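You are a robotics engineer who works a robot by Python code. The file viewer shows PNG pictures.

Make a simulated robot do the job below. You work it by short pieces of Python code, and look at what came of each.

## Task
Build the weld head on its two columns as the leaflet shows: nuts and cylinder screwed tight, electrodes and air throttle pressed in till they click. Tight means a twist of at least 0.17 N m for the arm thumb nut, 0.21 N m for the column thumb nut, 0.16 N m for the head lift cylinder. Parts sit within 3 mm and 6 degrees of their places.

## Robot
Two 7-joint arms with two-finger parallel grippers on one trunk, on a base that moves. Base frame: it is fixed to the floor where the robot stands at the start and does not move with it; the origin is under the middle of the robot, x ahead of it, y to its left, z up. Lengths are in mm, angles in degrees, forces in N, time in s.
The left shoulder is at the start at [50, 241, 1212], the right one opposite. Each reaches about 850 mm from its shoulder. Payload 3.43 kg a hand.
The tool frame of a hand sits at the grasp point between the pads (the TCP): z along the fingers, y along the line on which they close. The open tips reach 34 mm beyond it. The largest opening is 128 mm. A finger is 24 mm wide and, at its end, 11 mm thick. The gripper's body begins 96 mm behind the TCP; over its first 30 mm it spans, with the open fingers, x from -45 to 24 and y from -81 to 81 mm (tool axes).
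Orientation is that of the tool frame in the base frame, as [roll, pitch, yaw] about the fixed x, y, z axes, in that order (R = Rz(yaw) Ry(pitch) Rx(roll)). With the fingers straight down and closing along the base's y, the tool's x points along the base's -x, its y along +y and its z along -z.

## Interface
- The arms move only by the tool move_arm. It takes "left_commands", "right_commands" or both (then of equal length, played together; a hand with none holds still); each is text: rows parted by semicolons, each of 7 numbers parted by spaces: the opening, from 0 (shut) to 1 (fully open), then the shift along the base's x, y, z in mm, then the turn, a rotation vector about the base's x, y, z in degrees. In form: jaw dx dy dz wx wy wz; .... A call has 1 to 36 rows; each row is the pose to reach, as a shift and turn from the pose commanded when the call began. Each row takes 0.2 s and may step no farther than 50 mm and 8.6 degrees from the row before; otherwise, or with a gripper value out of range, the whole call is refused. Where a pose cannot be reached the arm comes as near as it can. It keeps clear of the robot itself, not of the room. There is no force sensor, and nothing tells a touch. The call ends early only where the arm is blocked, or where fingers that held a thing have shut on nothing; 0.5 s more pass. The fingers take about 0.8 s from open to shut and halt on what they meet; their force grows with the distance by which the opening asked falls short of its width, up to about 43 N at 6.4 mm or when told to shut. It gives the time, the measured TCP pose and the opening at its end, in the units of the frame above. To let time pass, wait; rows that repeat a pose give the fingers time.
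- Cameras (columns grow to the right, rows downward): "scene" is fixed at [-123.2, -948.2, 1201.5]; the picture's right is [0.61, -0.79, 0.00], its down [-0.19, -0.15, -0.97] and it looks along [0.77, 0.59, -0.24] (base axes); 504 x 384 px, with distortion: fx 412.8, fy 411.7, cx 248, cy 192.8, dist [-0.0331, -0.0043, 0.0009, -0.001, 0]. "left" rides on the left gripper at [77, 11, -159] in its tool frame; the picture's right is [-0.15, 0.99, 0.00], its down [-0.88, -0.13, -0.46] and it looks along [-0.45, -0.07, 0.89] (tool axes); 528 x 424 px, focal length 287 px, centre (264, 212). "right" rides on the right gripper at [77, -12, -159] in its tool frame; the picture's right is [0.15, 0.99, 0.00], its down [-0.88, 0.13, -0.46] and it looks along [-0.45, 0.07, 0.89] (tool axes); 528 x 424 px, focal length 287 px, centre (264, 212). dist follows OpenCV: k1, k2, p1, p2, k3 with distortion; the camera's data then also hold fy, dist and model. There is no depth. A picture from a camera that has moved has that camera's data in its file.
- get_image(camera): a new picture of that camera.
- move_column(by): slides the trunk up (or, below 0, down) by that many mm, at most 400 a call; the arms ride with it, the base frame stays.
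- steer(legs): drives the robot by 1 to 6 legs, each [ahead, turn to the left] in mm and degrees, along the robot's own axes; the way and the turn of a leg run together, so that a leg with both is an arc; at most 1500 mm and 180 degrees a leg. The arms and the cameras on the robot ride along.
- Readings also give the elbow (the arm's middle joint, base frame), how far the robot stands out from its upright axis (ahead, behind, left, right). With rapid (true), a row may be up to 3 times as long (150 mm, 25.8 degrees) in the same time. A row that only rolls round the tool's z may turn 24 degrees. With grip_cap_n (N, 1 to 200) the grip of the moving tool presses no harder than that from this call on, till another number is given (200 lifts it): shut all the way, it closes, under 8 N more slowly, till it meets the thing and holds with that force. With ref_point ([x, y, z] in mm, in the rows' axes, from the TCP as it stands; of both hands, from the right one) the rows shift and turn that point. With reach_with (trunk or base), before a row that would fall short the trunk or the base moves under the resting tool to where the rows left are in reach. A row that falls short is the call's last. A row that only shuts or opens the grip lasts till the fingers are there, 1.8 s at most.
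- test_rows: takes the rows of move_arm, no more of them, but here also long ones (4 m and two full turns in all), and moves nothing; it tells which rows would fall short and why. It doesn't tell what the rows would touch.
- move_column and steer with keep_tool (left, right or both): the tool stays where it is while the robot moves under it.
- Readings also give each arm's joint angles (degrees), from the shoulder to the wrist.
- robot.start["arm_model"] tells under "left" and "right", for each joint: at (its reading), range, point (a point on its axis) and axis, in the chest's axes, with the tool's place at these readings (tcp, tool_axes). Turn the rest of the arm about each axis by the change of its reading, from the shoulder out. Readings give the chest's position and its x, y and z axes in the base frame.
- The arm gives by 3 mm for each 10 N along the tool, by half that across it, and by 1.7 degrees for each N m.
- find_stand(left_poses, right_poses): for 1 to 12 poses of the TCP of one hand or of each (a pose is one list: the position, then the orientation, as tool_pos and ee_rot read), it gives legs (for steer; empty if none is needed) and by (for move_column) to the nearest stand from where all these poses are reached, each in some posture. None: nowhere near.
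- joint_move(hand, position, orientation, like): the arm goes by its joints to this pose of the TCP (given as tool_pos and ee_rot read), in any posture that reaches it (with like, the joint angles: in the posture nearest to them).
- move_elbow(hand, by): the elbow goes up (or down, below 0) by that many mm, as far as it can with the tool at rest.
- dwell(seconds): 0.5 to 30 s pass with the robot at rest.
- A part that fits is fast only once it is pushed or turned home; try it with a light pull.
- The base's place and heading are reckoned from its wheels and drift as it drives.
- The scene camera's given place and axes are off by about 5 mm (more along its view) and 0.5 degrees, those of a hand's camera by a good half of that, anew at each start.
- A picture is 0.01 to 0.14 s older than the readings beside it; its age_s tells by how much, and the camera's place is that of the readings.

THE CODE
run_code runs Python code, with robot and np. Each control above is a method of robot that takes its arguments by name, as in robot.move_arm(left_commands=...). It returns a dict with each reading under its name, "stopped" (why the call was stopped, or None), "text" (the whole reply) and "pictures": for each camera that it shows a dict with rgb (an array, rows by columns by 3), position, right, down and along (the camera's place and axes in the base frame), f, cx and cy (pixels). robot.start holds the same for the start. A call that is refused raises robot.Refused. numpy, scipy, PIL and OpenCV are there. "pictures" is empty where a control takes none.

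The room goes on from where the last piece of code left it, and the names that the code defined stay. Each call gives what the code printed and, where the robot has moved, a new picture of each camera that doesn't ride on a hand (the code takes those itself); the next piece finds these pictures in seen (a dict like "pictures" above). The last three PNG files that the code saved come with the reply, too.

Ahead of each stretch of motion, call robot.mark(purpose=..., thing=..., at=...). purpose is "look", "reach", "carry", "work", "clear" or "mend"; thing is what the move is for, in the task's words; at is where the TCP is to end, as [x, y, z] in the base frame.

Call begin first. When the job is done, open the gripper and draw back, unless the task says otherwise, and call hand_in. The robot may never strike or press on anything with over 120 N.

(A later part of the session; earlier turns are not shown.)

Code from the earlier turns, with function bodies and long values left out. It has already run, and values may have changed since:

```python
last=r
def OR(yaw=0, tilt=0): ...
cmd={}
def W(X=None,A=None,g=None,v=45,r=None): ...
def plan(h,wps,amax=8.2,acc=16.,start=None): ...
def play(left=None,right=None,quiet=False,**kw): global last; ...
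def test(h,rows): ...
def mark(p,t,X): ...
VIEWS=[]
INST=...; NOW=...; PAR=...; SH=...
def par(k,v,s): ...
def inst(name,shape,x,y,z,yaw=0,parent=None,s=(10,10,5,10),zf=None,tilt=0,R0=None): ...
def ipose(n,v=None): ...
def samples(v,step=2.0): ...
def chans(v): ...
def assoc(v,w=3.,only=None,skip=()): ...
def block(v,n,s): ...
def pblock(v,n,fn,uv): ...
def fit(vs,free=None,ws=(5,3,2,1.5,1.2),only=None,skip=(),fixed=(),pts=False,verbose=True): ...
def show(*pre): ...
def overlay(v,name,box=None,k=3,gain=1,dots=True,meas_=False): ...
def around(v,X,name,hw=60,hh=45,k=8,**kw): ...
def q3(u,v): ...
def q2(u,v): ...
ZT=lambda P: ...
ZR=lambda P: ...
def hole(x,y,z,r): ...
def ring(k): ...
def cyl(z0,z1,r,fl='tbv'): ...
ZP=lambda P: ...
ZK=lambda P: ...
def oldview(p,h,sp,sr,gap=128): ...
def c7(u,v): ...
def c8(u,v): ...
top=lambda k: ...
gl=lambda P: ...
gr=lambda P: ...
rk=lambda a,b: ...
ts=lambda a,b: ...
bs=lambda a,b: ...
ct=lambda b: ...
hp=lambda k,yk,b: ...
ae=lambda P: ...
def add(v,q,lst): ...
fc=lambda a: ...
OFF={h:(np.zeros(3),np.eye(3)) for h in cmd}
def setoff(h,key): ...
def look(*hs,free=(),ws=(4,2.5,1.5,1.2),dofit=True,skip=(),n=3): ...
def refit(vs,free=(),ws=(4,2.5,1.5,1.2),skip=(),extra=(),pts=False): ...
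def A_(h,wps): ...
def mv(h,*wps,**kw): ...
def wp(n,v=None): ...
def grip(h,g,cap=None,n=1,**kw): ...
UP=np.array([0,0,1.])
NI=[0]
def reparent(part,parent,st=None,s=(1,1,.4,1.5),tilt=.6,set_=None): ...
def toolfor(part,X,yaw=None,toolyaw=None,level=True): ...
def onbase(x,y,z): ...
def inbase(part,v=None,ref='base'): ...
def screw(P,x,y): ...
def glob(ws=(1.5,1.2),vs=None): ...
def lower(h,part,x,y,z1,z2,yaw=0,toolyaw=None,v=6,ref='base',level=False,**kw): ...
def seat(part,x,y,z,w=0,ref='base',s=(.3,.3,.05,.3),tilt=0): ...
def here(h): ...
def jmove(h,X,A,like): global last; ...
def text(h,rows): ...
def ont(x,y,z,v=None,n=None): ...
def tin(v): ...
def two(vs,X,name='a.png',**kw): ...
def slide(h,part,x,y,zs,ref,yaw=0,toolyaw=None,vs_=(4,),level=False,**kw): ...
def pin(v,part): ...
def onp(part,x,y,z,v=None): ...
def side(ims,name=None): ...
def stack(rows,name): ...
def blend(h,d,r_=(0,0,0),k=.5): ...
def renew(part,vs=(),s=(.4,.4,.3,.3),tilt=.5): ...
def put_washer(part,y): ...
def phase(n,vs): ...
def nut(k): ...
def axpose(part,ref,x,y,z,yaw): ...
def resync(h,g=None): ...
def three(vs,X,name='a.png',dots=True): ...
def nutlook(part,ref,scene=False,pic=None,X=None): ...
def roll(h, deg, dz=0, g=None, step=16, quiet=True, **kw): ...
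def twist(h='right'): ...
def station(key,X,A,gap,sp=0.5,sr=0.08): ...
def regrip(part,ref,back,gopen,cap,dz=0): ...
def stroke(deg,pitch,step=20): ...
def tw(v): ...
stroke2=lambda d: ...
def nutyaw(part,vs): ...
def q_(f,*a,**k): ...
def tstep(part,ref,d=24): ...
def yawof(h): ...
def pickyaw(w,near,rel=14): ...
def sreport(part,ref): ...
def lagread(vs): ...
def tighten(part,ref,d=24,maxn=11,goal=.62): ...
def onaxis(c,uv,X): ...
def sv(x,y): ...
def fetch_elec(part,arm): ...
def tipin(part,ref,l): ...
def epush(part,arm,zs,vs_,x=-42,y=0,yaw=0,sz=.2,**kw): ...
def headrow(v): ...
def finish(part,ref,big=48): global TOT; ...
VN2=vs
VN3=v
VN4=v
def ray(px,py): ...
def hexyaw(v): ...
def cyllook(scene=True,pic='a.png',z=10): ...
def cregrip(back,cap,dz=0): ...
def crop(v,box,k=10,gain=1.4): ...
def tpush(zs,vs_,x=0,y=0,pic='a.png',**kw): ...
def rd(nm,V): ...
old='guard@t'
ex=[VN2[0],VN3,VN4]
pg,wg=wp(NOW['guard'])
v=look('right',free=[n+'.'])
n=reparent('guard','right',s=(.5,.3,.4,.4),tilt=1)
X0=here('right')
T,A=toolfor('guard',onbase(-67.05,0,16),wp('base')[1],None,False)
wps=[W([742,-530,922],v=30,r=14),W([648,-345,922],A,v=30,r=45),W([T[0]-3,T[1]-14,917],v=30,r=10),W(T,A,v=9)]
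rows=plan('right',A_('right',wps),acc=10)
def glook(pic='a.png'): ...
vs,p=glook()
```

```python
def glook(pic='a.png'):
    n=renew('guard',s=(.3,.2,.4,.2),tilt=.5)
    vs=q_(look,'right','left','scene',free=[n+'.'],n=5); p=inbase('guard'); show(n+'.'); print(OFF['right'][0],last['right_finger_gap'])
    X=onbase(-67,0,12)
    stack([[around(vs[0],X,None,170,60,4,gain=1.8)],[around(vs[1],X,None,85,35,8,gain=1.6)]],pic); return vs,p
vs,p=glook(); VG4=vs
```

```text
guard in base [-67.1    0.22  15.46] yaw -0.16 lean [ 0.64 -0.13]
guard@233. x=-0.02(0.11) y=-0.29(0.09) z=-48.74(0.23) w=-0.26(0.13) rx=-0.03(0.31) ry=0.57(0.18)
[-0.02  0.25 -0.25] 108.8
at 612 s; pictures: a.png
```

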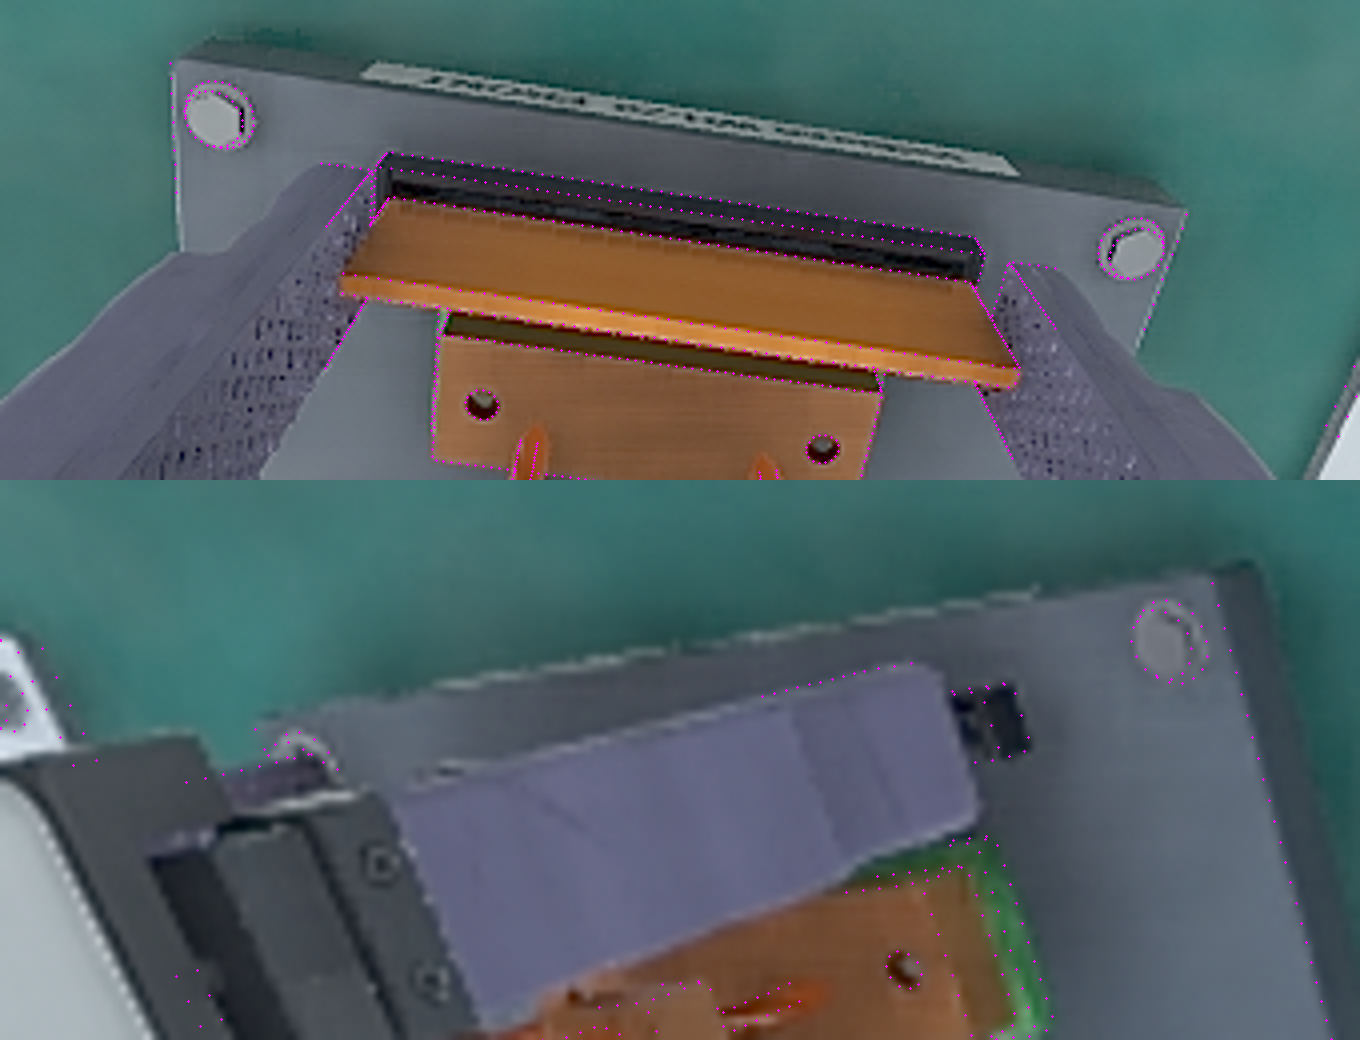

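```python
slide('right','guard',-67.05,0,(12,5),'base',vs_=(2.5,),quiet=True)
vs,p=glook(); VG5=vs
```

```text
guard in base [-66.96  -0.6    5.35] yaw -0.05 lean [0.34 0.18]
guard@234. x=-0.14(0.16) y=-0.30(0.10) z=-48.59(0.28) w=-0.27(0.14) rx=-0.03(0.32) ry=0.67(0.32)
[-0.08 -0.22 -0.05] 108.8
at 614 s; pictures: scene, a.png
```

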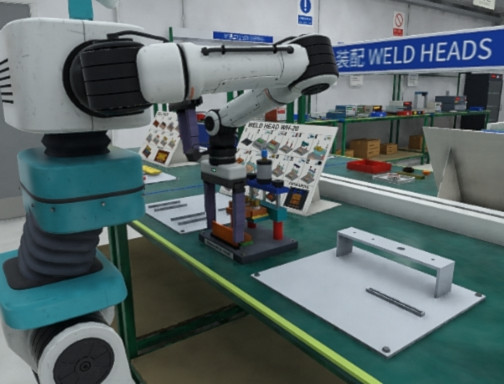

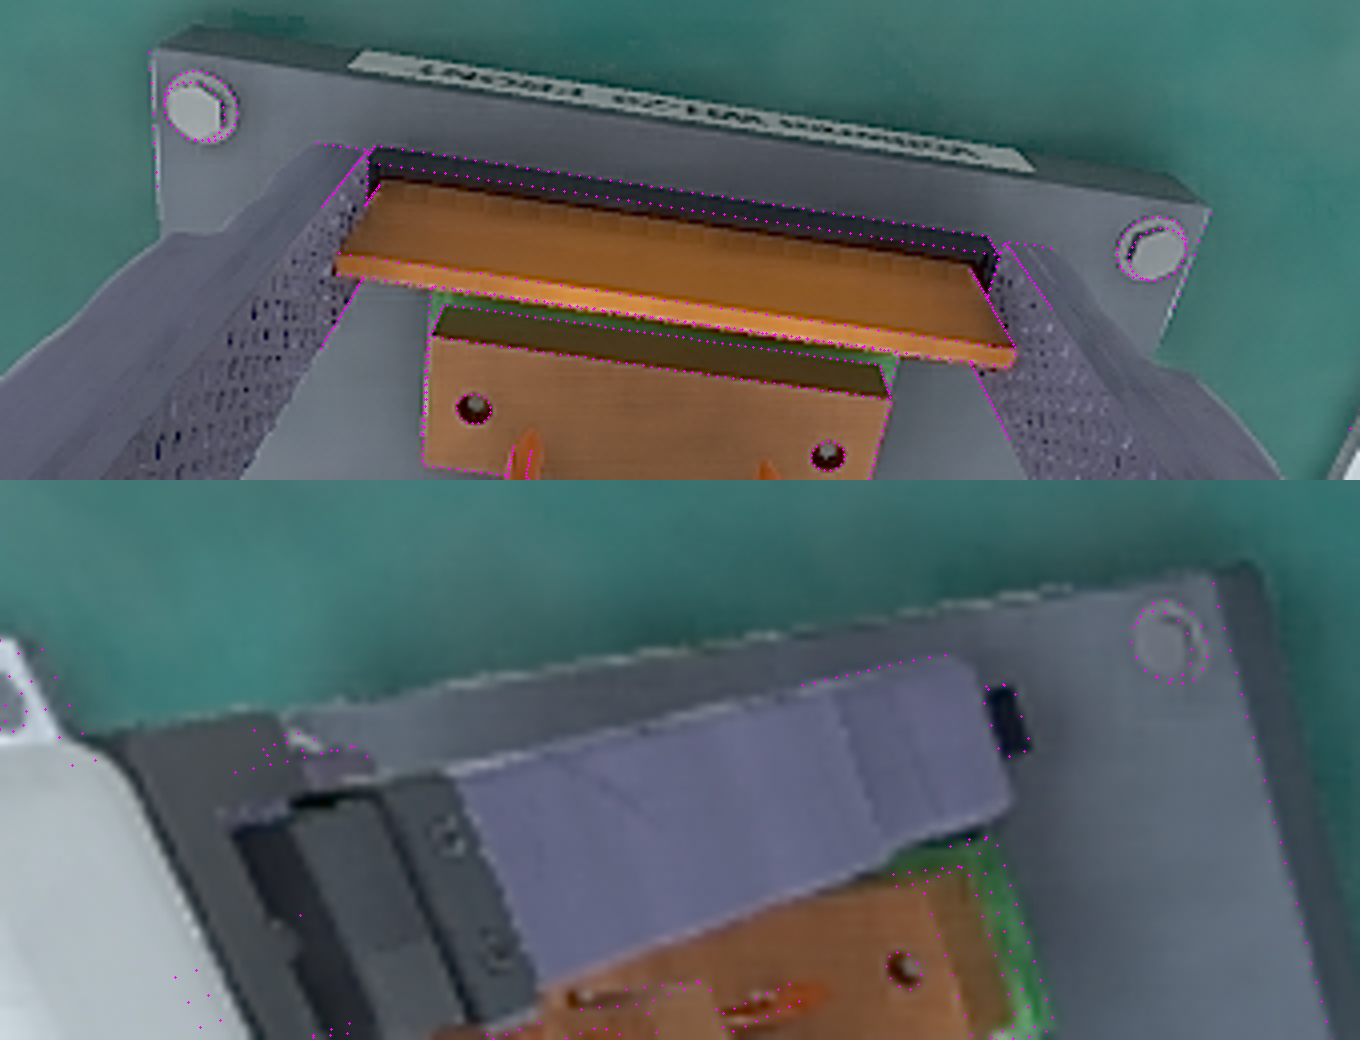

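```python
slide('right','guard',-67.05,-.15,(-.9,),'base',vs_=(2,),quiet=True)
vs,p=glook(); VG6=vs
```

```text
guard in base [-66.97   0.13  -0.24] yaw -0.04 lean [ 0.72 -0.05]
guard@235. x=-0.11(0.21) y=-0.30(0.14) z=-48.57(0.32) w=-0.28(0.15) rx=-0.06(0.33) ry=0.63(0.35)
[ 0.05 -0.04  0.59] 108.8
at 615 s; pictures: scene, a.png
```

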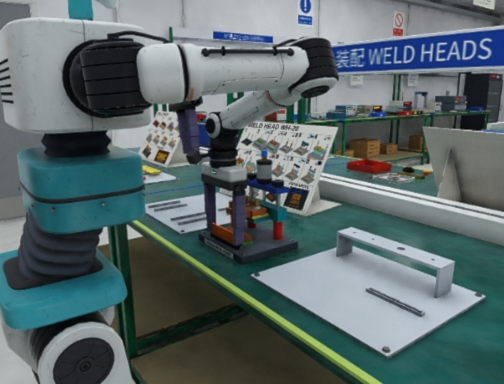

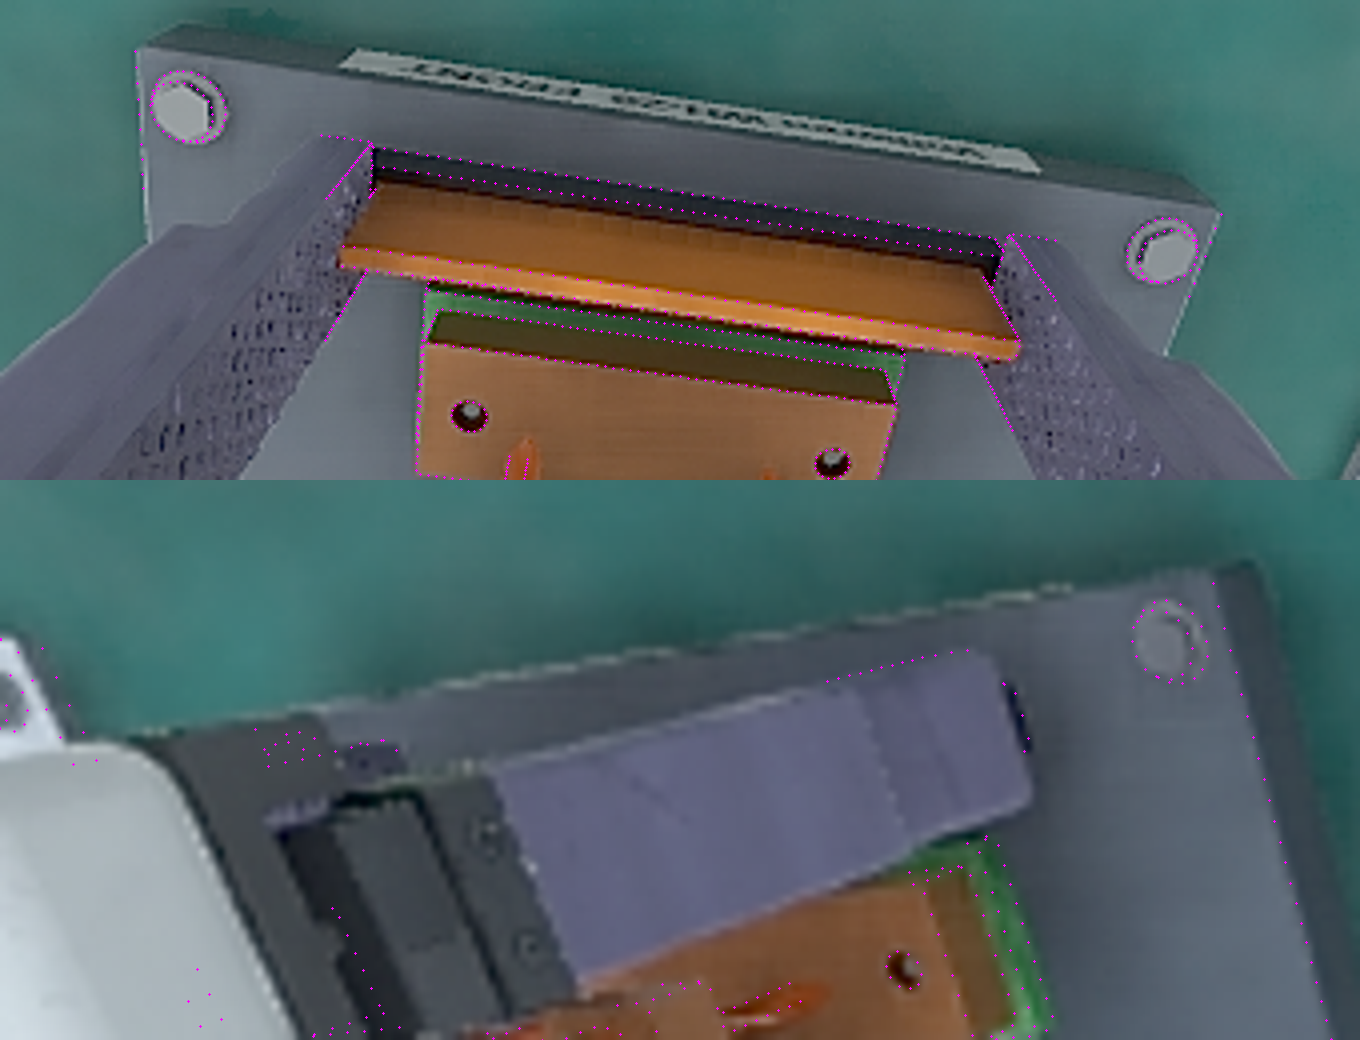

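```python
RP=np.array([615,-330,1050.])
mark('clear','guard',RP)
X0=here('right'); c=cmd['right']
st=dict(X=c['X'],A=c['A'],g=126)
rows=[(c['X'],c['A'],126)]+plan('right',A_('right',[W(X0+UP*40,v=16,r=10),W([622,-190,985],v=35,r=30),W(RP,v=35)]),start=st)
test('right',rows); play(right=rows)
seat('guard',-67,0,0,s=(.4,.5,.5,.4),tilt=3)
parts=['green','anvil','spacer1','spacer2','teal','yellow','arm1','arm2','washer1','washer2','brass1','brass2','elec1','elec2','blue','black1','black2','cyl','thr','guard']
vs=look('right','left','scene',free=[NOW['guard']+'.'],n=8); VF=vs
before={k:ipose(NOW[k],vs[0])[1].copy() for k in parts}
new=[]
for k in parts:
    o=NOW[k]; n=q_(reparent,k,'base',s=(.6,.6,.6,1.5),tilt=1.); new.append(n+'.')
    for v in vs: v['inst']=[n if x==o else x for x in v['inst']]
q_(refit,vs,new,ws=(2.5,1.5,1.2,1.2))
for k in parts: inbase(k); print('      moved',ipose(NOW[k],vs[0])[1]-before[k])
side([around(vs[0],onbase(0,0,110),None,130,130,3,gain=1.4,dots=False),around(vs[1],onbase(0,0,110),None,110,130,3,gain=1.4,dots=False)],'a.png')
around(vs[2],onbase(0,0,100),'b.png',70,65,7,gain=1.4,dots=False)
```

```text
right 13 every row is in reach
right cmd [ 614.95 -329.96 1049.41] err [-0.08 -1.13  0.89] fk [ 0.99 -2.29  0.78] rot [ 0.14 -0.13 -0.06] gap 125.9 q [ 117.   57. -104.  134.  107.  -87.   74.] chest [ 300.67 -127.36 1219.2 ]
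view 490 right
view 491 left
fit 490:716/0.20 491:1343/0.18 492:640/0.14
right actual [ 614.71 -330.77 1049.79] off [-0.24 -0.8   0.38] [ 0.22 -0.1  -0.01] vs prior [-0.77  1.27 -0.46] [0.08 0.05 0.04]
left actual [ 704.43  110.34 1059.43] off [-0.15  0.07 -0.79] [-0.1  -0.14 -0.06] vs prior [-0.37  1.03  0.05] [-0.    0.06  0.  ]
guard@236. x=-66.85(0.23) y=0.30(0.19) z=-0.53(0.23) w=0.07(0.12) rx=-0.20(0.28) ry=0.24(0.42)
green in base [-31.28  -0.05  -0.07] yaw 0.01 lean [-0.04  0.23]
      moved [ 0.08 -0.29 -0.02]
anvil in base [-30.79  -0.15   5.97] yaw 0.27 lean [ 0.11 -0.04]
      moved [ 0.06 -0.08  0.1 ]
spacer1 in base [55.78 54.83  0.27] yaw -0.00 lean [0.27 0.3 ]
      moved [0.48 0.32 0.25]
spacer2 in base [ 55.34 -55.32   0.21] yaw -0.00 lean [-0.18 -0.19]
      moved [-0.15  0.2   0.19]
teal in base [55.21 -0.37 49.84] yaw 0.03 lean [-0.95  0.01]
      moved [-0.04 -0.06  0.01]
yellow in base [11.47 -0.58 61.27] yaw -0.34 lean [-0.79 -0.07]
      moved [-0.02  0.24  0.55]
arm1 in base [11.1  21.12 65.01] yaw -0.24 lean [-1.18  0.17]
      moved [-0.04  0.02  0.23]
arm2 in base [ 10.91 -22.86  65.23] yaw -0.87 lean [-0.91 -0.2 ]
      moved [ 0.04 -0.02  0.31]
washer1 in base [ 11.29 -22.09  79.01] yaw 0.00 lean [-0.03  0.34]
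      moved [0.53 0.05 0.38]
washer2 in base [10.55 21.4  79.59] yaw 0.01 lean [-0.23  0.12]
      moved [0.01 0.26 0.77]
brass1 in base [ 10.41 -22.15  88.91] yaw -11.46 lean [-0.77 -0.03]
      moved [-0.03  0.14  0.16]
brass2 in base [10.59 22.   89.03] yaw 26.66 lean [-1.07 -0.24]
      moved [0.11 0.33 0.35]
elec1 in base [-31.96 -22.11  79.58] yaw -0.22 lean [0.42 0.67]
      moved [-0.28  0.71  0.99]
elec2 in base [-31.42  21.89  79.83] yaw -0.39 lean [-1.41  0.43]
      moved [0.07 0.46 1.43]
blue in base [ 54.62  -0.34 120.08] yaw 0.62 lean [-0.05 -0.12]
      moved [-0.07  0.09  0.24]
black1 in base [ 55.05  54.85 136.62] yaw 120.94 lean [-0.08  0.03]
      moved [ 0.23 -0.27 -0.1 ]
black2 in base [ 54.92 -54.99 136.54] yaw 3.76 lean [ 0.03 -0.42]
      moved [ 0.05 -0.05  0.02]
cyl in base [ 54.77  -0.61 135.43] yaw -55.02 lean [-0.11 -0.13]
      moved [0.06 0.09 0.16]
thr in base [ 55.05  -0.46 200.82] yaw -0.06 lean [-1.11 -0.44]
      moved [ 0.35 -0.02  0.05]
guard in base [-66.85   0.28  -0.56] yaw 0.14 lean [0.33 0.07]
      moved [ 0.   -0.02 -0.03]
at 618 s; pictures: scene, a.png, b.png
```

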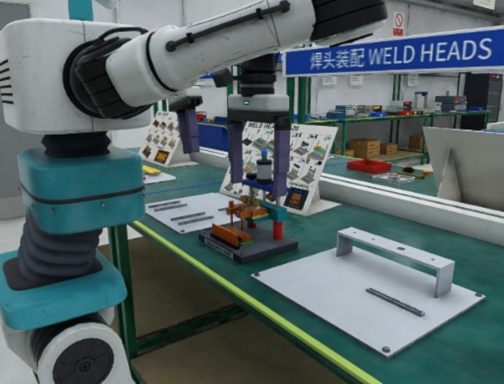

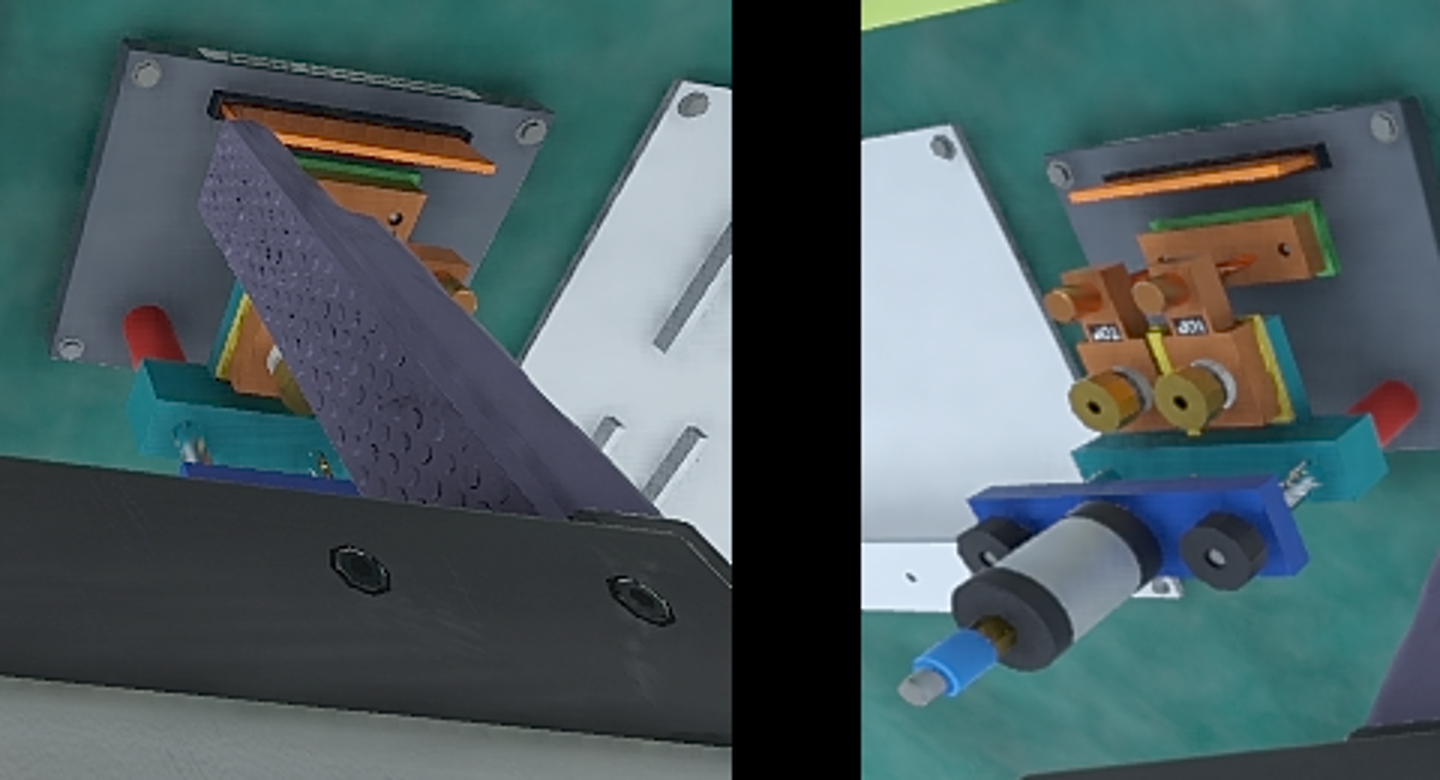

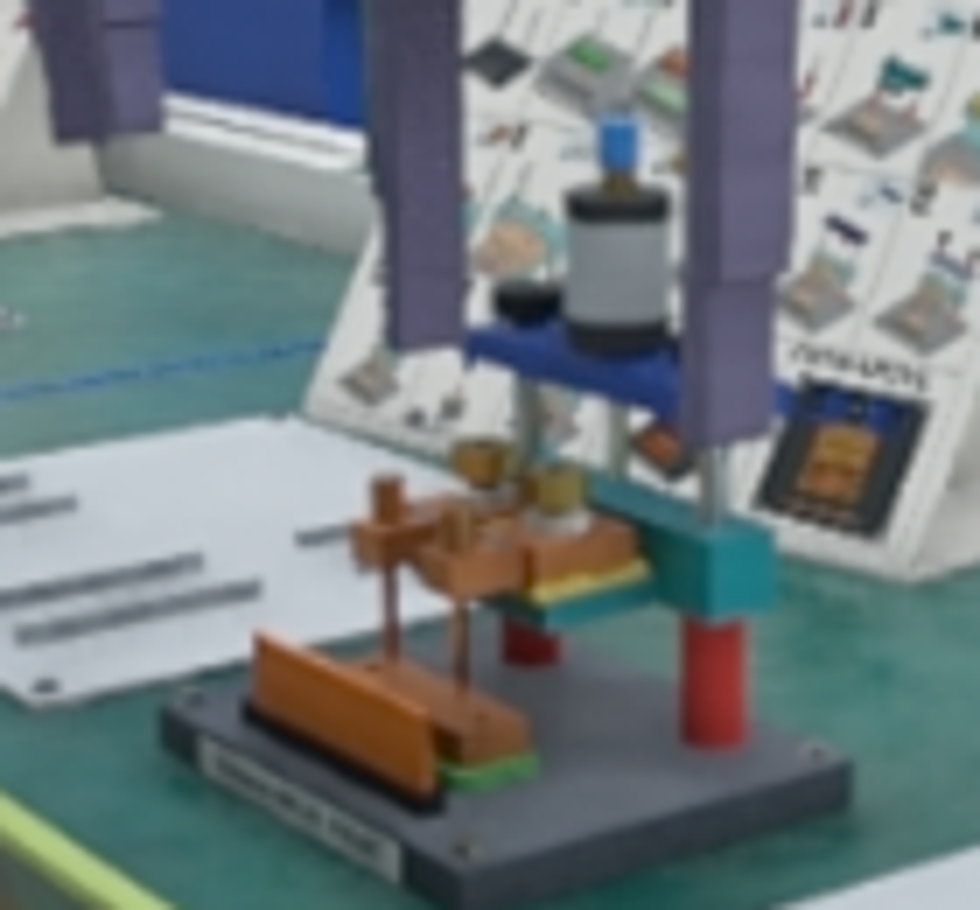

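```python
import copy
def ecmp(name,views):
    keepNOW=dict(NOW); fr=[]; m={}
    for k,x,y,z in (('arm1',11.1,21.1,64.9),('arm2',10.9,-22.85,65.0),('elec1',-31.5,-22.3,78.5),('elec2',-31.3,21.5,78.5)):
        NI[0]+=1; n='%s@%d'%(k,NI[0]); e=k.startswith('elec')
        inst(n,INST[keepNOW[k]]['shape'],x,y,z,-.5,parent='base',s=(.6,.6,1.5,0 if e else 1),tilt=.3 if e else 1); par(n+'.ry',-1.1,.3 if e else 1); fr.append(n+'.'); m[k]=n
    vv=[]
    for v in views:
        w=dict(v); w['inst']=[m.get(x.split('@')[0],x) for x in v['inst']]; vv.append(w)
    fit(vv,free=fr,only=list(m),ws=(2,1.5,1.2,1.2),verbose=False)
    out=[]
    for e,a in (('elec1','arm2'),('elec2','arm1')):
        Ra,ta=ipose(m[a]); out.append((Ra.T@(ipose(m[e])[1]-ta),round(float(PAR[m[e]+'.z']),2),round(float(PAR[m[a]+'.ry']),2)))
    NOW.update(keepNOW); print(name,len(vv),*out)
print({k:round(float(v),2) for k,v in PAR.items() if k[:2] in('A.','E.')})
byid=lambda a,b:[v for v in VIEWS if a<=v['id']<=b and 'st' in v and 'inst' in v]
ecmp('after seating',byid(243,258))
ecmp('nut 1',byid(259,290))
ecmp('cylinder',byid(354,402))
ecmp('throttle',byid(403,471)[::2])
ecmp('guard+final',byid(472,492))
ecmp('final',VF)
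ecmp('left+scene only, early',byid(260,261)); ecmp('left+scene only, now',VF[1:])
side([around(v,onbase(-31,0,85),None,36,30,10,gain=1.3,dots=False) for v in (byid(260,260)[0],VF[1])],'a.png')
```

```text
{'A.hx': 14.0, 'A.hy': 43.0, 'A.t': 13.99, 'A.r': 3.24, 'E.R': 6.86, 'E.t': 14.73, 'E.r': 1.57, 'E.l': 46.5}
after seating 16 (array([-41.98,   0.09,  14.71]), 78.63, -1.54) (array([-42.32,  -0.18,  14.44]), 78.34, -1.29)
nut 1 32 (array([-42.37,  -0.52,  14.14]), 78.39, -1.29) (array([-42.1 ,  -0.14,  14.54]), 78.56, -0.94)
cylinder 49 (array([-42.14,  -0.77,  14.17]), 78.13, -1.82) (array([-41.97,  -0.24,  14.63]), 78.57, -1.14)
throttle 35 (array([-42.18,  -0.53,  14.22]), 78.22, -1.77) (array([-42.1 ,   0.35,  15.5 ]), 79.06, -1.6)
guard+final 21 (array([-42.27,  -0.08,  14.65]), 78.64, -1.5) (array([-42.06,  -0.04,  14.83]), 78.69, -1.2)
final 3 (array([-42.48,   0.12,  14.78]), 78.98, -1.01) (array([-42.04,   0.13,  15.01]), 78.69, -1.46)
left+scene only, early 2 (array([-42.33,  -0.28,  14.15]), 78.54, -1.22) (array([-42.14,   0.33,  15.21]), 78.61, -1.42)
left+scene only, now 2 (array([-42.53,   0.04,  14.7 ]), 78.98, -1.07) (array([-42.04,   0.13,  15.01]), 78.69, -1.46)
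at 618 s; pictures: a.png
```

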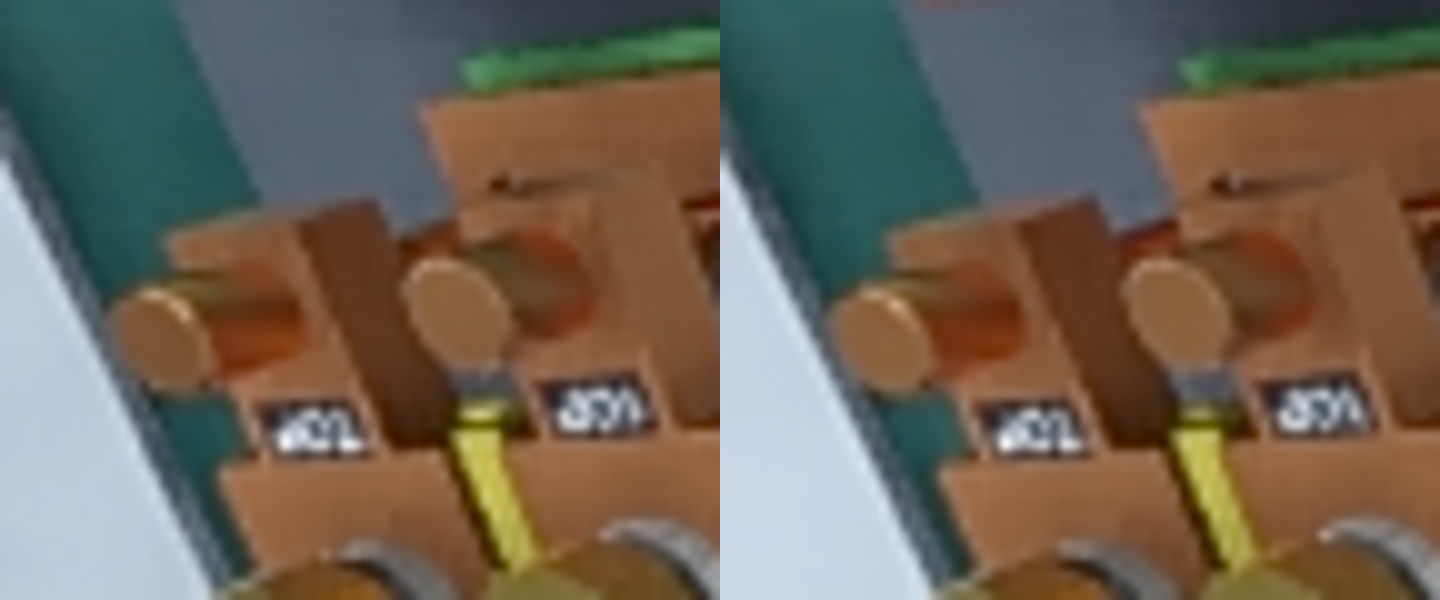

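Request:
hand_in()

```text
Handed in.
```

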